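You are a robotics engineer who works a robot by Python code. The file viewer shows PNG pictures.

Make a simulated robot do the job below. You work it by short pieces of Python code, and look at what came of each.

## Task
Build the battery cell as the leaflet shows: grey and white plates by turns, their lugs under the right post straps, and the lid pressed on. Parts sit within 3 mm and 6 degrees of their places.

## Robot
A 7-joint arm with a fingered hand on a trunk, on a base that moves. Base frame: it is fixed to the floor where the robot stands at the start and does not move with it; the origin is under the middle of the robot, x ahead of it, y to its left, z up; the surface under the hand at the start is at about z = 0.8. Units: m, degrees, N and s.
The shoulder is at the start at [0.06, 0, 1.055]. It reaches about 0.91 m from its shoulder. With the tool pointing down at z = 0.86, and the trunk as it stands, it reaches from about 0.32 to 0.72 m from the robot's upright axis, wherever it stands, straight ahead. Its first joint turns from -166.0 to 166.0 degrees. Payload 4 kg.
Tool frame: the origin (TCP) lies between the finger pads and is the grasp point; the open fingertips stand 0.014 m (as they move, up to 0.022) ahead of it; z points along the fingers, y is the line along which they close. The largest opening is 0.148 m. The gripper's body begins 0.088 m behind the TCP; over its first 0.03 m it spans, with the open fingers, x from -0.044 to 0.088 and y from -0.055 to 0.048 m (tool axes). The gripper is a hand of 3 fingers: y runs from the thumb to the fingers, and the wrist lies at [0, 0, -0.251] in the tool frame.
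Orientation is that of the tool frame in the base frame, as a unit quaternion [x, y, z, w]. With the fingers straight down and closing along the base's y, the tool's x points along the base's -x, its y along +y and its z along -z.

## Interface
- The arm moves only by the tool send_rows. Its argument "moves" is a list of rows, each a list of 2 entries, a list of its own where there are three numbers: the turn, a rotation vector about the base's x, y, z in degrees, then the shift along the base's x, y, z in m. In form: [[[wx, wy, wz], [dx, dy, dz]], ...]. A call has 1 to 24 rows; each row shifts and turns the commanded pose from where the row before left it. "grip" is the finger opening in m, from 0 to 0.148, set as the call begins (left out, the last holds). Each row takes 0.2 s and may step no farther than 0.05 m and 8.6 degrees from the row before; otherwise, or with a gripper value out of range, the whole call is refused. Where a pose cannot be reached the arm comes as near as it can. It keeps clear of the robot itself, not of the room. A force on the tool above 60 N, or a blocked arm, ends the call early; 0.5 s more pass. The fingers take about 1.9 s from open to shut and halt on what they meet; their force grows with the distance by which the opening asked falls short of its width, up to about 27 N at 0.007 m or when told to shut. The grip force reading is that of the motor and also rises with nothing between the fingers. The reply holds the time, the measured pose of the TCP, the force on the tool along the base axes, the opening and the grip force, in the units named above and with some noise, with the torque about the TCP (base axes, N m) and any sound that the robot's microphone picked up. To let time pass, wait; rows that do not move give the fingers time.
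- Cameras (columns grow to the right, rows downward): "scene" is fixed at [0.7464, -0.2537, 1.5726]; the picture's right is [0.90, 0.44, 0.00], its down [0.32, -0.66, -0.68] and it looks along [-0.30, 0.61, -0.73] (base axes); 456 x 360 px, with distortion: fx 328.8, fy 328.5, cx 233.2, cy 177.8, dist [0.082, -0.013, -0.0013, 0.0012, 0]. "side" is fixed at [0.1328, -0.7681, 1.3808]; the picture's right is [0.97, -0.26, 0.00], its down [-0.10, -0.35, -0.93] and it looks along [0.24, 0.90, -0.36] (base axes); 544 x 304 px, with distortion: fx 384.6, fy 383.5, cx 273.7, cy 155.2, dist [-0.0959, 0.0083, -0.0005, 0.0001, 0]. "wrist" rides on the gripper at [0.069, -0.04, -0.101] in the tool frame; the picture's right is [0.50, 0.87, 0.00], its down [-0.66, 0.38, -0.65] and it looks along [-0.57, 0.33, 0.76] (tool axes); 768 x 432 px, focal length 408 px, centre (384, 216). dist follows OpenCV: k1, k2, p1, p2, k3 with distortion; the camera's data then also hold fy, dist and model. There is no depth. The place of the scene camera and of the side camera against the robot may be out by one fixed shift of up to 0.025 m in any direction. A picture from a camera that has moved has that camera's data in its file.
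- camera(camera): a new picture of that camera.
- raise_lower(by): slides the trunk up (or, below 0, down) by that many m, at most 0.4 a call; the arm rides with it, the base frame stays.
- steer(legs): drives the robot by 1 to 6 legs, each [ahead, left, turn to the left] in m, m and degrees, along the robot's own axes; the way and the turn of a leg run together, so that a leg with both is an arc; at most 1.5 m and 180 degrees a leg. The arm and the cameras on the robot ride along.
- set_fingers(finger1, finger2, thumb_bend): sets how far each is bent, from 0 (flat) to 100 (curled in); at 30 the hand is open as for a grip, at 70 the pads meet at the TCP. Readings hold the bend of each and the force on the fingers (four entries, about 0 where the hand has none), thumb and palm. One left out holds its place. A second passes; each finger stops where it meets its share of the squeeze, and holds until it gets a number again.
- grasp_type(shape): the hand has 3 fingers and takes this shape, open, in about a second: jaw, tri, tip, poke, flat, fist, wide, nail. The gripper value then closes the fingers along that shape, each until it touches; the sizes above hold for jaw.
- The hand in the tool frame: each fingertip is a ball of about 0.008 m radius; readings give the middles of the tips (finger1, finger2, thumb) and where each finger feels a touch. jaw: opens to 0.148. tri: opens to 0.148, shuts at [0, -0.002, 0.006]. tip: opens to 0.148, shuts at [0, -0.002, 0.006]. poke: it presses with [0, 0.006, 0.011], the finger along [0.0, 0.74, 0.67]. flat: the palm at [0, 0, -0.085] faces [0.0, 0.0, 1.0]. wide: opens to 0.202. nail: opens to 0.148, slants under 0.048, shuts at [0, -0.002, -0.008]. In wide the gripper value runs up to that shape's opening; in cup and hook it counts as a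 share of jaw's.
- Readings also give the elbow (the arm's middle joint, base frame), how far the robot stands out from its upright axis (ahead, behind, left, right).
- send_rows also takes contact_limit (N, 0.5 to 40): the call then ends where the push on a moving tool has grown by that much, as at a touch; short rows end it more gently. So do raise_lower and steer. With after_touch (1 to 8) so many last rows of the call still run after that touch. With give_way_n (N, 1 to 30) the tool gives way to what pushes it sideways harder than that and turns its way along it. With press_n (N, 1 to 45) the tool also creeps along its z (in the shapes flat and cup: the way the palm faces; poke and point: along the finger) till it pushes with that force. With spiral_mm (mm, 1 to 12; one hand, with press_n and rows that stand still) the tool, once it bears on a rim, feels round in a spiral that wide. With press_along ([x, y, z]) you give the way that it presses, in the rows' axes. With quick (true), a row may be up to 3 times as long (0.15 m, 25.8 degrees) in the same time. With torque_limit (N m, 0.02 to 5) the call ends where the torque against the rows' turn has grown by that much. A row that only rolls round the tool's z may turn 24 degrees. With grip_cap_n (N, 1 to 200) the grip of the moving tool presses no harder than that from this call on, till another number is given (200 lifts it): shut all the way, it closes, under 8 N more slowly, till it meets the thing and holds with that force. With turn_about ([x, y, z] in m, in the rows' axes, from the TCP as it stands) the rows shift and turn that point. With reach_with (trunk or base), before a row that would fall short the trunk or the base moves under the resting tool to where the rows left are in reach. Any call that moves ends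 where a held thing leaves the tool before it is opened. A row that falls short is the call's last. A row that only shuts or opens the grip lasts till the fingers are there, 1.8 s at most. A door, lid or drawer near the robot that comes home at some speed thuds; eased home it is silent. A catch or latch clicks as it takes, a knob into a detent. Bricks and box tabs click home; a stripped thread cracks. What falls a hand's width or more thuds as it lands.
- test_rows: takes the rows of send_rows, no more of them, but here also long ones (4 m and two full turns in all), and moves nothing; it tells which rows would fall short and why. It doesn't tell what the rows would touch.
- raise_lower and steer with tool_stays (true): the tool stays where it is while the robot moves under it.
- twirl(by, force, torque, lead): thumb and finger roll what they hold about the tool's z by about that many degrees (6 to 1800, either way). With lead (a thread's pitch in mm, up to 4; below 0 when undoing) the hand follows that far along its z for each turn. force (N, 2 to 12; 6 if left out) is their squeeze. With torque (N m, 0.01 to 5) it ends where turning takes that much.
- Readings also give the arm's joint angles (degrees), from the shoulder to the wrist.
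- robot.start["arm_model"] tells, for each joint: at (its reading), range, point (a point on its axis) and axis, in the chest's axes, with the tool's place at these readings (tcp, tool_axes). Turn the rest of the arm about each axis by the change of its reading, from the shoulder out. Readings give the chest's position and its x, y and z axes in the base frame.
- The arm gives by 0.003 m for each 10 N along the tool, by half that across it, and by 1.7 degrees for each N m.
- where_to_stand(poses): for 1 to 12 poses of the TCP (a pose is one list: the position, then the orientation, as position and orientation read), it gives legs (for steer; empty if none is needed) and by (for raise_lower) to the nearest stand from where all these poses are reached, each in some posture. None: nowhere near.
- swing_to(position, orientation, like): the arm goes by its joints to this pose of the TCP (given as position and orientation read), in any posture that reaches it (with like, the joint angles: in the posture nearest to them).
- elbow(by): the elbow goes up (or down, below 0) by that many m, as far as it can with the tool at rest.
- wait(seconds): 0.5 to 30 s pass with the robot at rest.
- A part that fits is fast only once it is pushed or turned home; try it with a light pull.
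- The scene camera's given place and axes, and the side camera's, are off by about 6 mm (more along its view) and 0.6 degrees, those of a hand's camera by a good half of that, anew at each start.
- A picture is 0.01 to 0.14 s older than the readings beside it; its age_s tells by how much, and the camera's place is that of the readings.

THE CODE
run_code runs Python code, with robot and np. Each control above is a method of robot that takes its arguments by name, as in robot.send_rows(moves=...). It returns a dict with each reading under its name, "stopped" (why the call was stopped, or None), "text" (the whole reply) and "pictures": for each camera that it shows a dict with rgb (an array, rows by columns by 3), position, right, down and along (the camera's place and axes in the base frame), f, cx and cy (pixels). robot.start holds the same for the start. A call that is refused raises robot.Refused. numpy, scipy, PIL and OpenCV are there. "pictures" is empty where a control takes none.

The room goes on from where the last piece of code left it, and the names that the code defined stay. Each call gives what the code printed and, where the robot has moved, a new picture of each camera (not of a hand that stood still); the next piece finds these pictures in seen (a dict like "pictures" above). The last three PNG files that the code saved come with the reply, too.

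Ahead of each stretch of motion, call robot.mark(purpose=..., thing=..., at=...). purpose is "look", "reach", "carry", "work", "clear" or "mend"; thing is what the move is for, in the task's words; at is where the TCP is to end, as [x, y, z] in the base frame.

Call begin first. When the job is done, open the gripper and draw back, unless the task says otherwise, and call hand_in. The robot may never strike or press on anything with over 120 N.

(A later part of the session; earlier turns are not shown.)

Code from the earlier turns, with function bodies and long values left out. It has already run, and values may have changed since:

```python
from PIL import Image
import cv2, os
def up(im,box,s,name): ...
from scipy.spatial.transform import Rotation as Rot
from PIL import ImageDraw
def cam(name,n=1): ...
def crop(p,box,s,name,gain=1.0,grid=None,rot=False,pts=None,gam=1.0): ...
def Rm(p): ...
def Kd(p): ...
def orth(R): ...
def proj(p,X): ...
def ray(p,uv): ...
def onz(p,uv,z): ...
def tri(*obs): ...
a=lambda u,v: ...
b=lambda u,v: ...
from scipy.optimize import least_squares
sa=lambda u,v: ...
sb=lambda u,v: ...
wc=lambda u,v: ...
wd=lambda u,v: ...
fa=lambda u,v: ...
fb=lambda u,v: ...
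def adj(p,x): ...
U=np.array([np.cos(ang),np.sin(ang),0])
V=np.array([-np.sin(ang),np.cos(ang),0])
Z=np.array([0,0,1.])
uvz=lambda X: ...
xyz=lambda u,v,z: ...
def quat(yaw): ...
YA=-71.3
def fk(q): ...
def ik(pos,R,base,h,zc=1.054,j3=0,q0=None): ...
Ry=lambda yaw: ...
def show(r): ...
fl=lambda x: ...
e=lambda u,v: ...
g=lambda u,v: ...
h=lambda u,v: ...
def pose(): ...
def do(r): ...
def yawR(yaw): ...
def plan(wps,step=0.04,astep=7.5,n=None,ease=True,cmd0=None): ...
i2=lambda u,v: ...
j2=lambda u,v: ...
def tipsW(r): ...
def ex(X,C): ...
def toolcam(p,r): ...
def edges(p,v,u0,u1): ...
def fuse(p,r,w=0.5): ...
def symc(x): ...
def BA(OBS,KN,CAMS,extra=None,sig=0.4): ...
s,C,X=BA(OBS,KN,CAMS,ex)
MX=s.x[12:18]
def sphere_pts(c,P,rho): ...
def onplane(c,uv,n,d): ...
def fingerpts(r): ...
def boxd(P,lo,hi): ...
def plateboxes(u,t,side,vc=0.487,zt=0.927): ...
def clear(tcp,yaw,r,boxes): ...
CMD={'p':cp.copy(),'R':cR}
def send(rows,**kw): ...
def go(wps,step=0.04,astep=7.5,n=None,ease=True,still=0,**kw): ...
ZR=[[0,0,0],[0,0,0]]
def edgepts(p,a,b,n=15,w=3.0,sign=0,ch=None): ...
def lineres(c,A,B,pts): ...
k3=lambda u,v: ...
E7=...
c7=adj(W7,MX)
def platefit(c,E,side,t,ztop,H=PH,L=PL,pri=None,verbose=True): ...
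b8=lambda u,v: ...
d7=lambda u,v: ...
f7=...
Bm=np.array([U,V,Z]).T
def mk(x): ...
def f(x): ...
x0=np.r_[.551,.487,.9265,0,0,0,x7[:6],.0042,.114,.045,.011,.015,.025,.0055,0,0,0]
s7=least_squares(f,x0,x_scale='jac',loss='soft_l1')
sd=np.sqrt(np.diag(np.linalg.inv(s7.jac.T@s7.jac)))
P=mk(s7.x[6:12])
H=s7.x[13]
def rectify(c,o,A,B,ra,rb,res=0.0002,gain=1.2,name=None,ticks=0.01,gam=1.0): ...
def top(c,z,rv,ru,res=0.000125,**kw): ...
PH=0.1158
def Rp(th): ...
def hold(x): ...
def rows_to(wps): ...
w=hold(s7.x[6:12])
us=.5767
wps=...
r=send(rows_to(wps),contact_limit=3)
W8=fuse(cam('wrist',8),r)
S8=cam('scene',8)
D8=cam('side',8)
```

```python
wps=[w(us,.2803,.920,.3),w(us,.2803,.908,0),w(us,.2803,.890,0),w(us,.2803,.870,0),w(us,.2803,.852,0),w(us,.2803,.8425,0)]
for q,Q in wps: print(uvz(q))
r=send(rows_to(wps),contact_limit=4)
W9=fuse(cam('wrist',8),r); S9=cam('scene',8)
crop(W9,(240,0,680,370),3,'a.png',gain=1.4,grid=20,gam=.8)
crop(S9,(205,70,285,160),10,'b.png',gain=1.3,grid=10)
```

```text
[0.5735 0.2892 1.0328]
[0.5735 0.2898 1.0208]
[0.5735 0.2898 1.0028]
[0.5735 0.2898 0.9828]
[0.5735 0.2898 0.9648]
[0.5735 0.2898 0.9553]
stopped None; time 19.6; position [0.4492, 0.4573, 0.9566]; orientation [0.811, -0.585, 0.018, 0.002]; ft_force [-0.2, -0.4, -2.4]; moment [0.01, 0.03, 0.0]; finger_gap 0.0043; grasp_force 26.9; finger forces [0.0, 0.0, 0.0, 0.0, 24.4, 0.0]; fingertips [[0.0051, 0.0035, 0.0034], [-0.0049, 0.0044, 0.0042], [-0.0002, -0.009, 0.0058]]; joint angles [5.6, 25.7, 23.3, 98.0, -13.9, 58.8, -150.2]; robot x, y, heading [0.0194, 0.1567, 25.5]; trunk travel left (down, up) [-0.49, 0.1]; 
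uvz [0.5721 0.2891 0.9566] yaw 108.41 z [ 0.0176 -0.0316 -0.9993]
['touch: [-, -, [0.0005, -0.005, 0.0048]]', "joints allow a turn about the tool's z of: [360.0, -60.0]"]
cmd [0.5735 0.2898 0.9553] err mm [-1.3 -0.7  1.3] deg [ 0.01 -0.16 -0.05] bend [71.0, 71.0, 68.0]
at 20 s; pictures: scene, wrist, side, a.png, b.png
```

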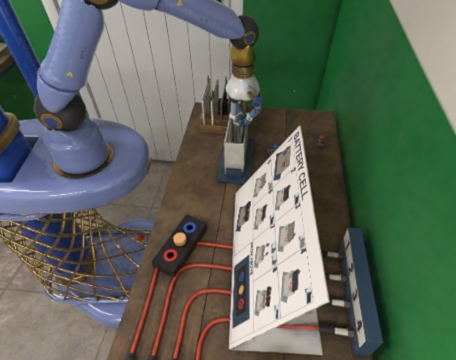

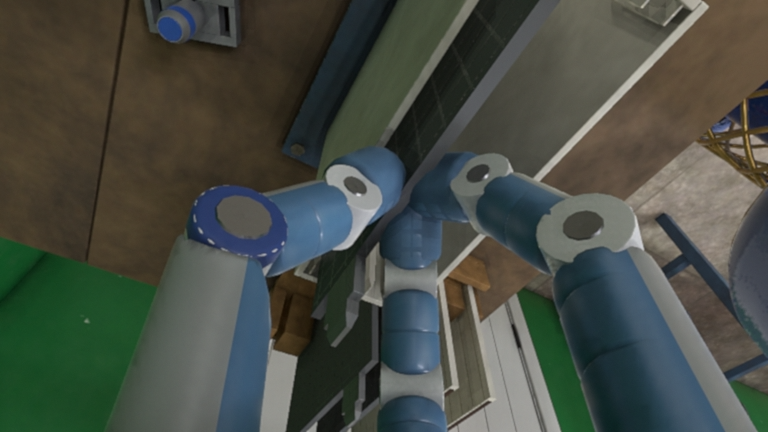

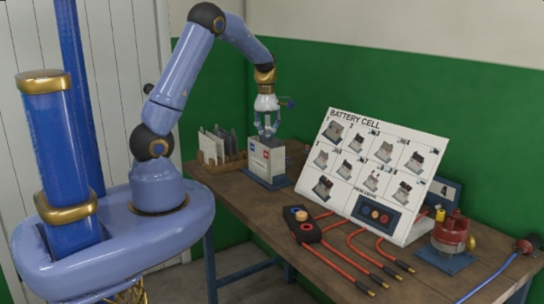

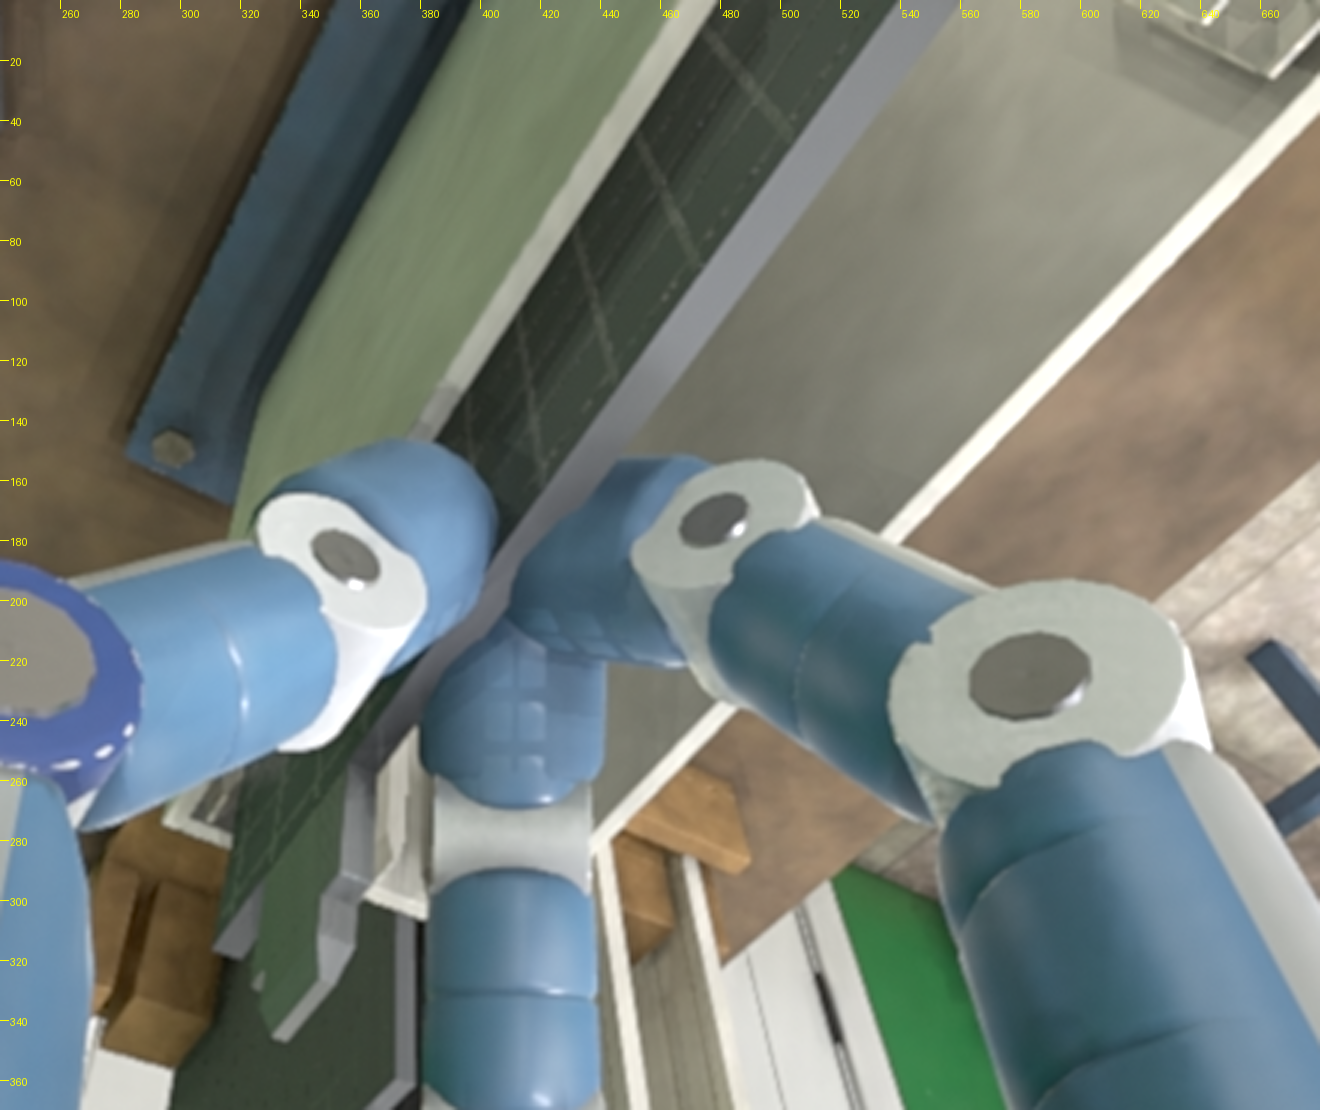

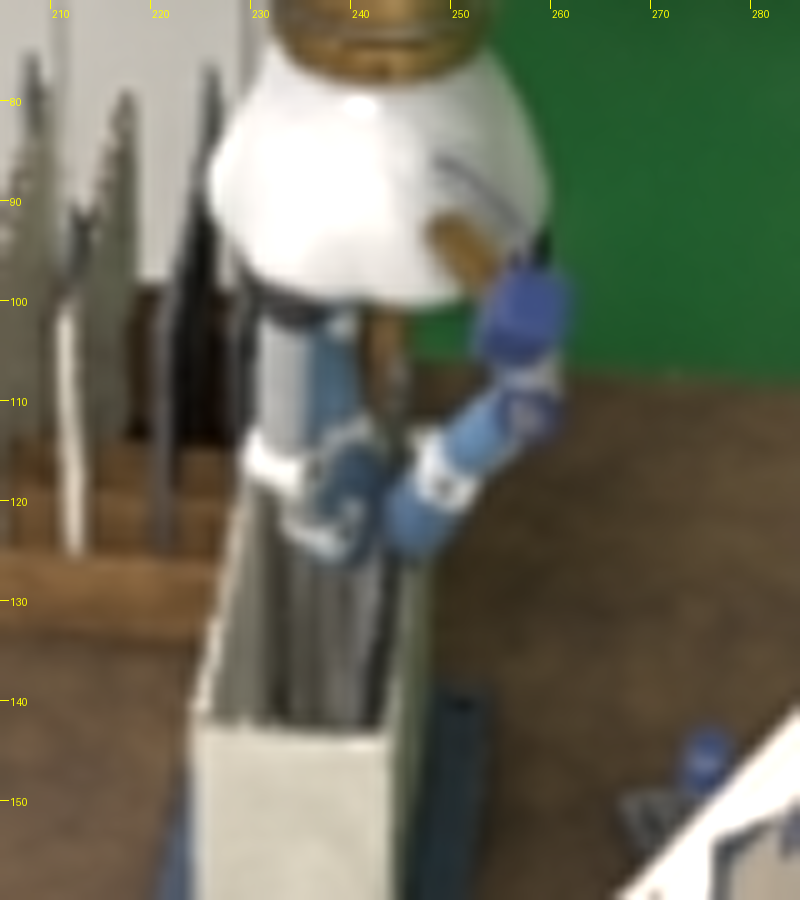

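```python
robot.mark(purpose='clear',thing='grey plate',at=fl(CMD['p']))
r=send([ZR],grip=0.028)
W10=fuse(cam('wrist',8),r); S10=cam('scene',8); D10=cam('side',8)
crop(W10,(140,0,740,370),2,'a.png',gain=1.4,grid=20,gam=.8)
crop(D10,(230,90,320,190),10,'c.png',gain=1.3,grid=10)
crop(W10,(130,0,260,60),10,'b.png',gain=1.6,grid=10)
```

```text
stopped None; time 20.8; position [0.4502, 0.458, 0.9559]; orientation [0.811, -0.585, 0.018, 0.002]; ft_force [0.4, 0.4, 0.1]; moment [0.02, 0.0, -0.01]; finger_gap 0.0274; grasp_force 0.1; finger forces [0.1, 0.0, 0.0, 0.0, 0.0, 0.1]; fingertips [[0.018, 0.0116, 0.0066], [-0.0181, 0.0105, 0.0056], [0.0002, -0.0204, 0.0058]]; joint angles [5.7, 25.7, 23.2, 98.0, -14.0, 58.7, -150.3]; robot x, y, heading [0.0194, 0.1567, 25.5]; trunk travel left (down, up) [-0.49, 0.1]; 
uvz [0.5733 0.2895 0.9559] yaw 108.41 z [ 0.0176 -0.0316 -0.9993]
['mean force: [-0.16, 0.13, -1.29]', "joints allow a turn about the tool's z of: [360.0, -60.0]"]
cmd [0.5735 0.2898 0.9553] err mm [-0.2 -0.3  0.6] deg [ 0.01 -0.16 -0.05] bend [63.0, 63.0, 62.0]
at 21 s; pictures: scene, wrist, side, a.png, c.png, b.png
```

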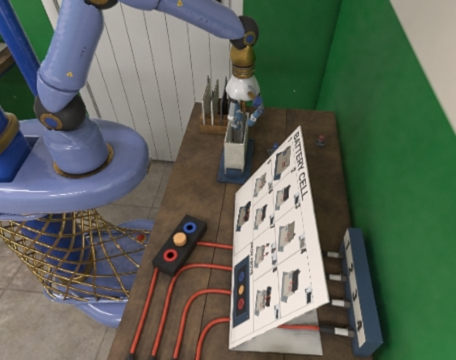

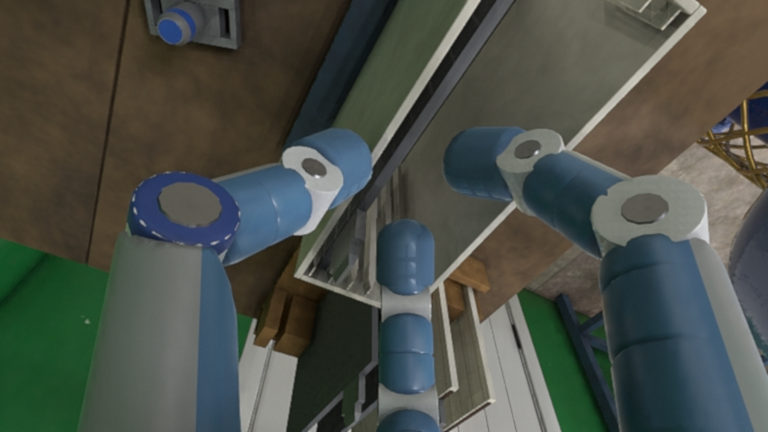

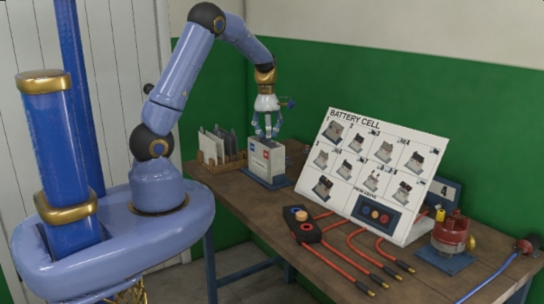

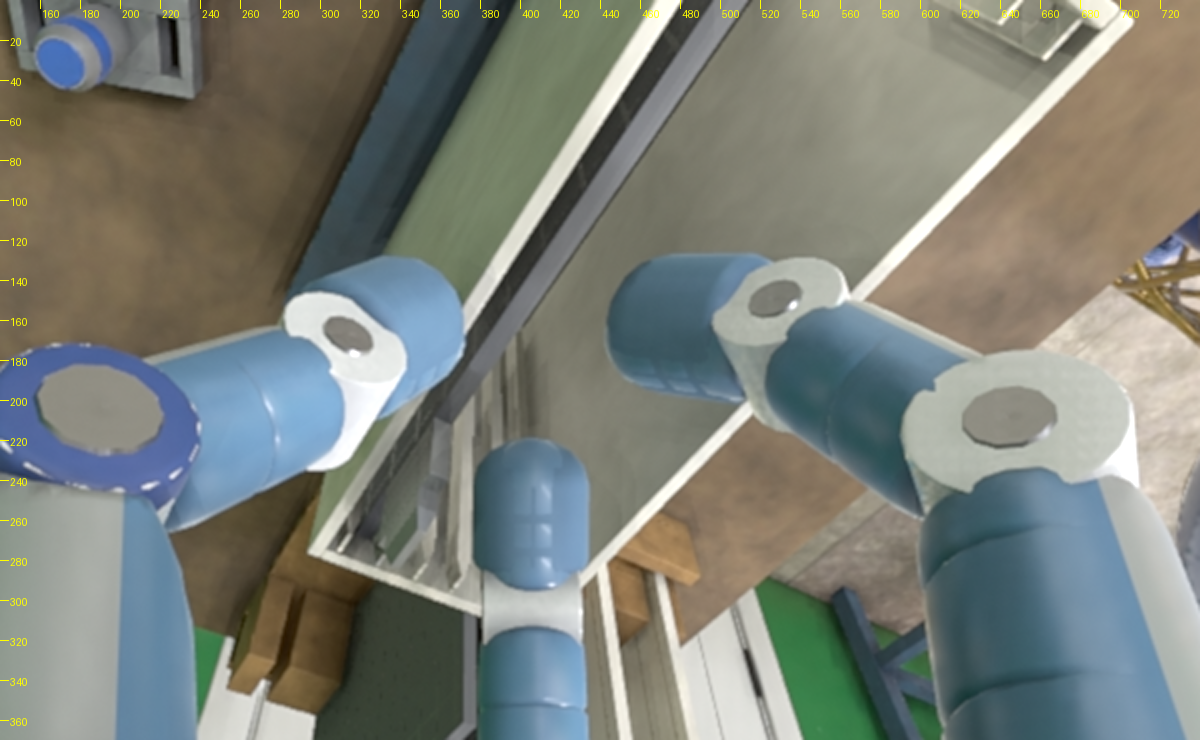

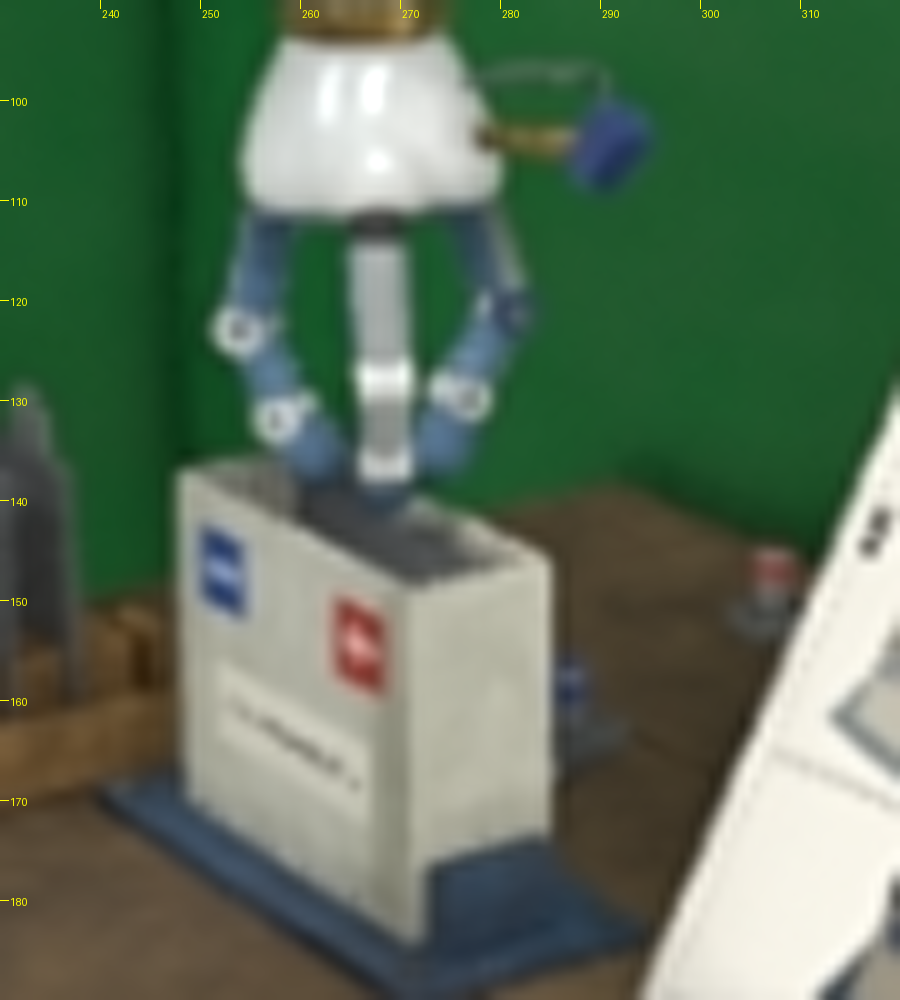

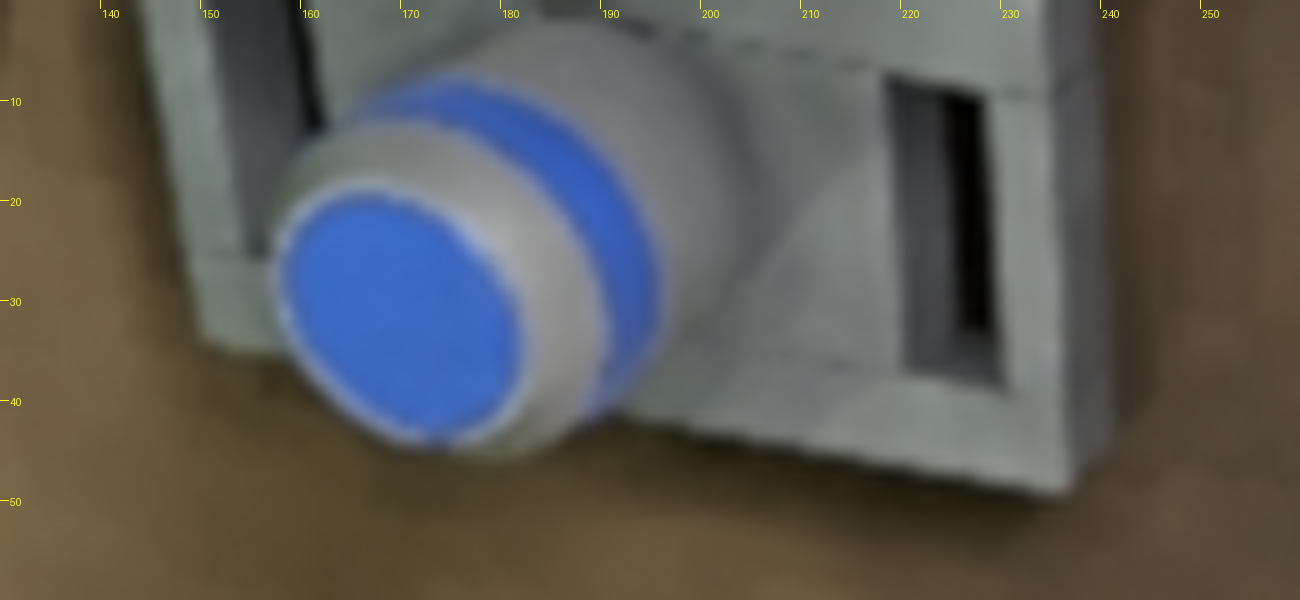

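```python
c10=adj(W10,MX)
top(c10,.9392,(.37,.19),(.60,.515),name='a.png',gain=1.3)
rectify(c10,xyz(.5788,0,0),V,Z,(.37,.24),(.97,.91),res=.000125,name='b.png',gain=1.6)
b1=plateboxes(.4288,.005,1); b2=plateboxes(.4589,.005,-1)
for dv in (0,0.004,0.007):
  for z in (0.9245,0.926):
    for u in (.4315,.4325):
        print(dv,z,u,clear((u,.487+dv,z),YA,.0215,b2),clear((u,.487+dv,z),YA,.0215,b1))
```

```text
0 0.9245 0.4315 [ 1.7 -5.1 37.1] [1.2 1.2 7. ]
0 0.9245 0.4325 [ 0.7 -5.9 36.1] [2.2 2.2 6. ]
0 0.926 0.4315 [ 2.  -4.4 37.1] [1.2 1.2 7. ]
0 0.926 0.4325 [ 1.1 -5.1 36.1] [2.2 2.2 6. ]
0.004 0.9245 0.4315 [ 1.7 -3.3 37.1] [1.2 1.2 7. ]
0.004 0.9245 0.4325 [ 0.7 -3.7 36.1] [2.2 2.2 6. ]
0.004 0.926 0.4315 [ 2.  -2.3 37.1] [1.2 1.2 7. ]
0.004 0.926 0.4325 [ 1.1 -2.7 36.1] [2.2 2.2 6. ]
0.007 0.9245 0.4315 [ 1.7 -1.1 37.1] [1.2 1.2 7. ]
0.007 0.9245 0.4325 [ 0.7 -1.5 36.1] [2.2 2.2 6. ]
0.007 0.926 0.4315 [ 2.  -0.3 37.1] [1.2 1.2 7. ]
0.007 0.926 0.4325 [ 1.1 -0.7 36.1] [2.2 2.2 6. ]
at 21 s; pictures: a.png, b.png
```

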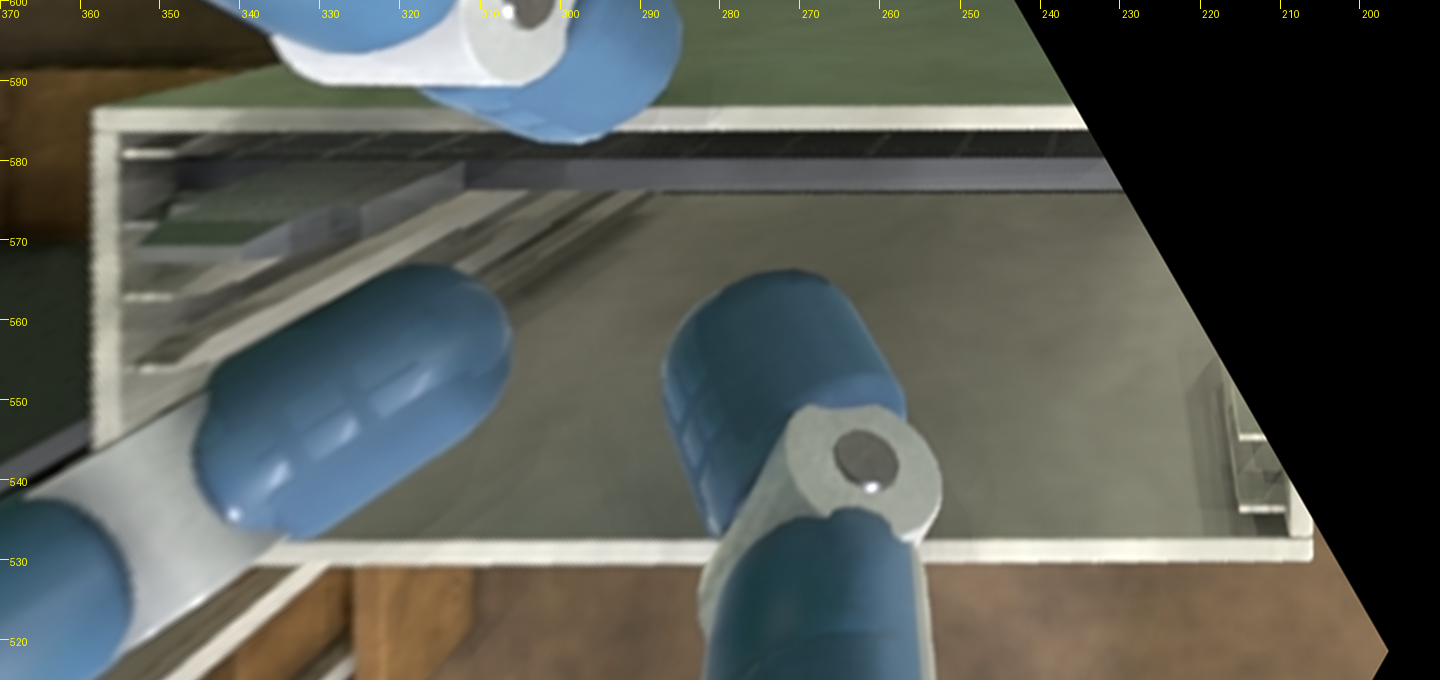

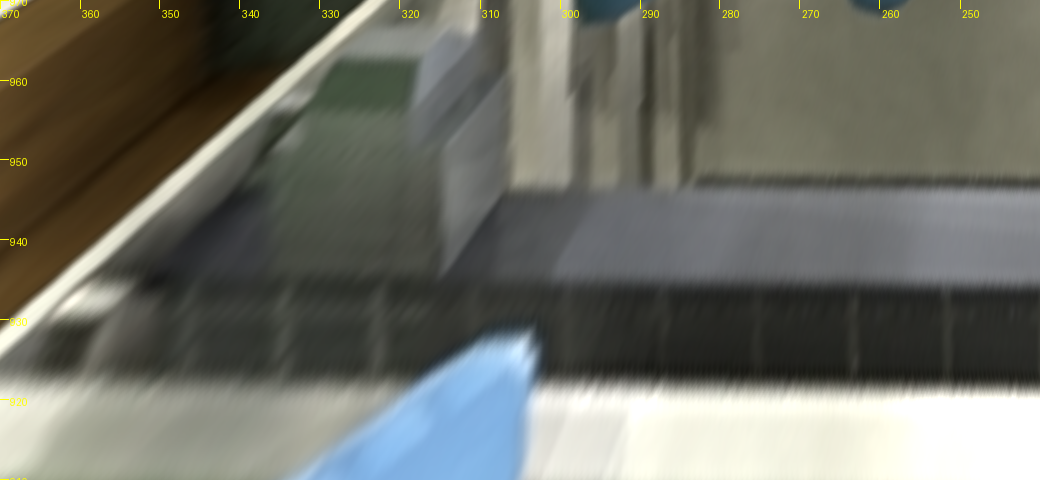

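```python
def seq(keys,n):
    """keys: list of (t, uvz, Rot-free yaw); smooth rows with even turn"""
    from scipy.interpolate import PchipInterpolator
    t=np.array([k[0] for k in keys],float); Pp=PchipInterpolator(t,np.array([k[1] for k in keys])); Yw=PchipInterpolator(t,np.array([k[2] for k in keys]))
    return [(xyz(*Pp(x)),float(Yw(x))) for x in np.linspace(t[0],t[-1],n+1)[1:]]
def cyaw():
    R=CMD['R'].as_matrix(); return np.degrees(np.arctan2(R[1,1],R[0,1]))-90
def path(pkeys,yaws,tilt_end=None,ntilt=3):
    """pkeys: list of (row index, uvz); yaws: yaw for each row; the present tilt fades in ntilt rows"""
    from scipy.interpolate import PchipInterpolator
    n=len(yaws); t=[0]+[k[0] for k in pkeys]; Pp=PchipInterpolator(t,np.array([uvz(CMD['p'])]+[k[1] for k in pkeys]))
    y0=cyaw(); tl=(yawR(y0).inv()*CMD['R']).as_rotvec()
    return [(xyz(*Pp(i+1)),yawR(yaws[i])*Rot.from_rotvec(tl*max(0,1-(i+1)/ntilt))) for i in range(n)]
def chk(rows):
    print('max step',max(np.linalg.norm(d) for w_,d in rows).round(4),max(np.linalg.norm(w_) for w_,d in rows).round(2),len(rows)); print(robot.test_rows(moves=rows)['text'].split('\n')[0:4])
robot.mark(purpose='reach',thing='white plate',at=fl(xyz(.4318,.495,.9255)))
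y0=cyaw(); yA=-71.1
inc=np.r_[0,4,np.full(21,8.3),4]; inc=inc[:24]; inc[-1]=4; inc=inc*( (y0-yA)/inc.sum()); yaws=y0-np.cumsum(inc)
wps=path([(2,(.5735,.2898,.985)),(6,(.555,.32,1.0)),(18,(.445,.48,1.0)),(21,(.4325,.494,.988)),(24,(.432,.495,.972))],yaws,ntilt=2)
rows=rows_to(wps); chk(rows)
```

```text
max step 0.0195 8.22 24
['would fall short: row 12, 13, 14, 15, 16, 17, 18, 19, 20, 21, 22, 23, 24 (row 12: joint 6, 7 at its end (1 is at the shoulder); short by 0.01 m and 5.0 degrees; another posture of the arm reaches the last pose; with reach_with the robot looks for a place from which the rows are in reach)', 'fingertips at the last pose, as now bent (base frame): [[0.255, 0.628, 0.966], [0.267, 0.594, 0.966], [0.23, 0.601, 0.966]]']
at 21 s; pictures: scene, wrist, side
```

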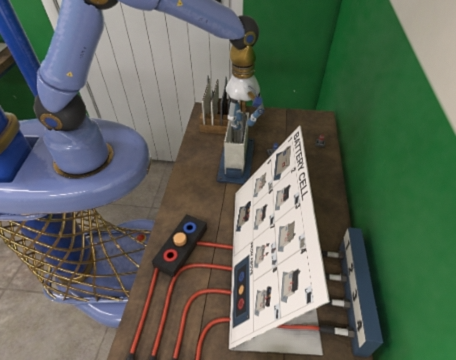

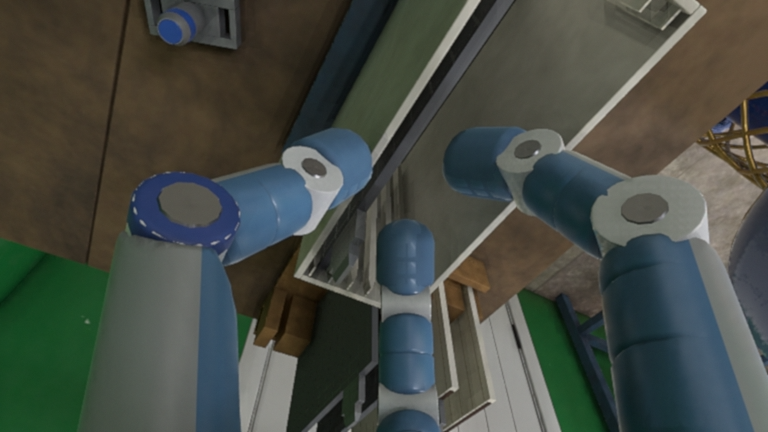

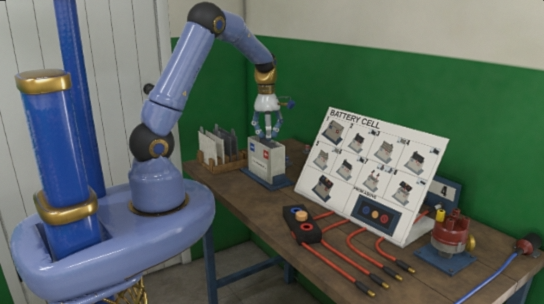

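```python
print(y0)
def cyaw():
    R=CMD['R'].as_matrix(); return (np.degrees(np.arctan2(R[1,1],R[0,1]))-90+160)%360-160
y0=cyaw(); print(y0)
inc=np.r_[0,4,np.full(21,8.3),4]; inc=inc*((y0-yA)/inc.sum()); yaws=y0-np.cumsum(inc)
wps=path([(2,(.5735,.2898,.985)),(6,(.555,.32,1.0)),(18,(.445,.48,1.0)),(21,(.4325,.494,.988)),(24,(.432,.495,.972))],yaws,ntilt=2)
rows=rows_to(wps)
def ok(rows):
    t=robot.test_rows(moves=rows)['text']; print(max(np.linalg.norm(d) for w_,d in rows).round(4),max(np.linalg.norm(w_) for w_,d in rows).round(2),len(rows),t.split('\n')[0]); return t.startswith('every row')
if ok(rows):
    r=send(rows)
    W11=fuse(cam('wrist',8),r); c11=adj(W11,MX)
    pts=proj(c11,[xyz(u,v,.9265) for u in (.4263,.4312,.4564,.4613,.4896,.4937,.5135,.5175) for v in np.linspace(.415,.559,9)])
    crop(W11,(200,0,768,400),2,'a.png',gain=1.3,grid=20,pts=pts)
```

```text
-251.53981326302804
108.46018673697199
0.0195 8.18 24 every row is in reach
stopped None; time 26.1; position [0.2496, 0.6076, 0.9719]; orientation [0.583, 0.813, -0.002, 0.0]; ft_force [0.3, -0.8, -0.3]; moment [-0.03, 0.0, 0.0]; finger_gap 0.0275; grasp_force 0.1; finger forces [0.1, 0.0, 0.1, 0.0, 0.0, 0.0]; fingertips [[0.0191, 0.0108, 0.0064], [-0.0181, 0.0105, 0.0056], [-0.0001, -0.022, 0.0054]]; joint angles [-42.8, 22.8, -0.6, 96.8, 0.5, 60.7, 48.4]; robot x, y, heading [0.0194, 0.1567, 25.5]; trunk travel left (down, up) [-0.49, 0.1]; 
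uvz [0.4312 0.4955 0.9719] yaw -71.29 z [-0.0032 -0.0023 -1.    ]
["joints allow a turn about the tool's z of: [170.0, -270.0]"]
cmd [0.432 0.495 0.972] err mm [-0.8  0.5 -0.1] deg [-0.13  0.19 -0.19] bend [63.0, 63.0, 62.0]
at 26 s; pictures: scene, wrist, side, a.png
```

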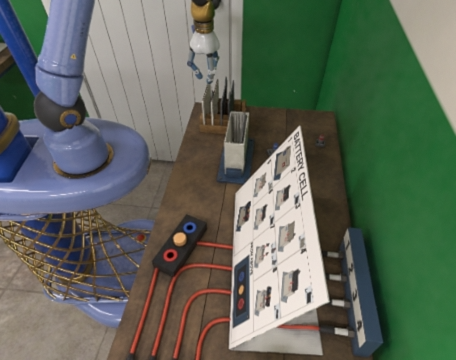

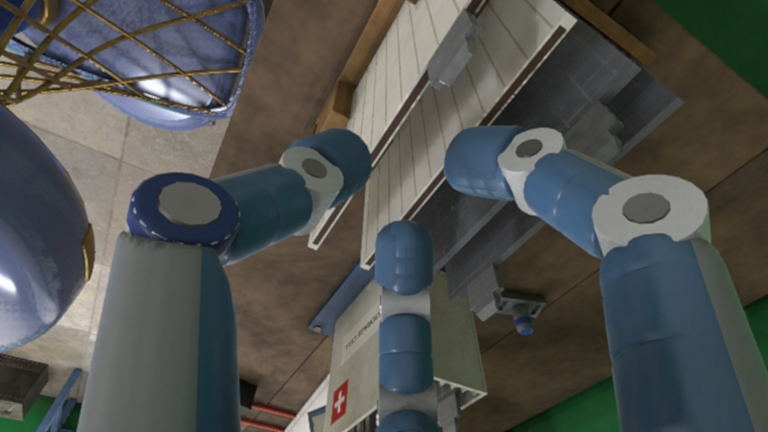

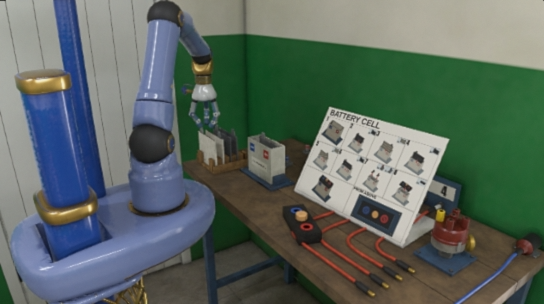

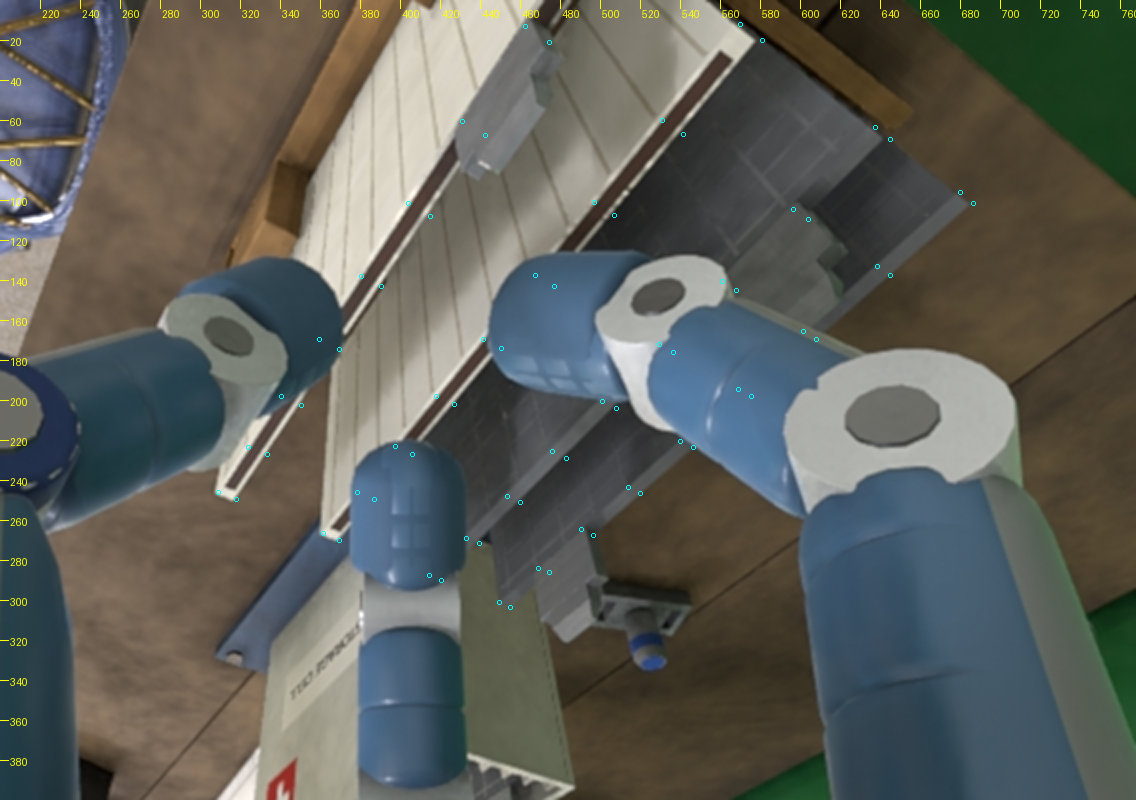

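```python
crop(W11,(290,200,560,410),5,'a.png',gain=1.5,grid=10)
crop(W11,(420,0,700,130),5,'b.png',gain=1.5,grid=10)
crop(W10,(270,220,510,432),6,'c.png',gain=1.5,grid=10)
```

```text
at 26 s; pictures: a.png, b.png, c.png
```

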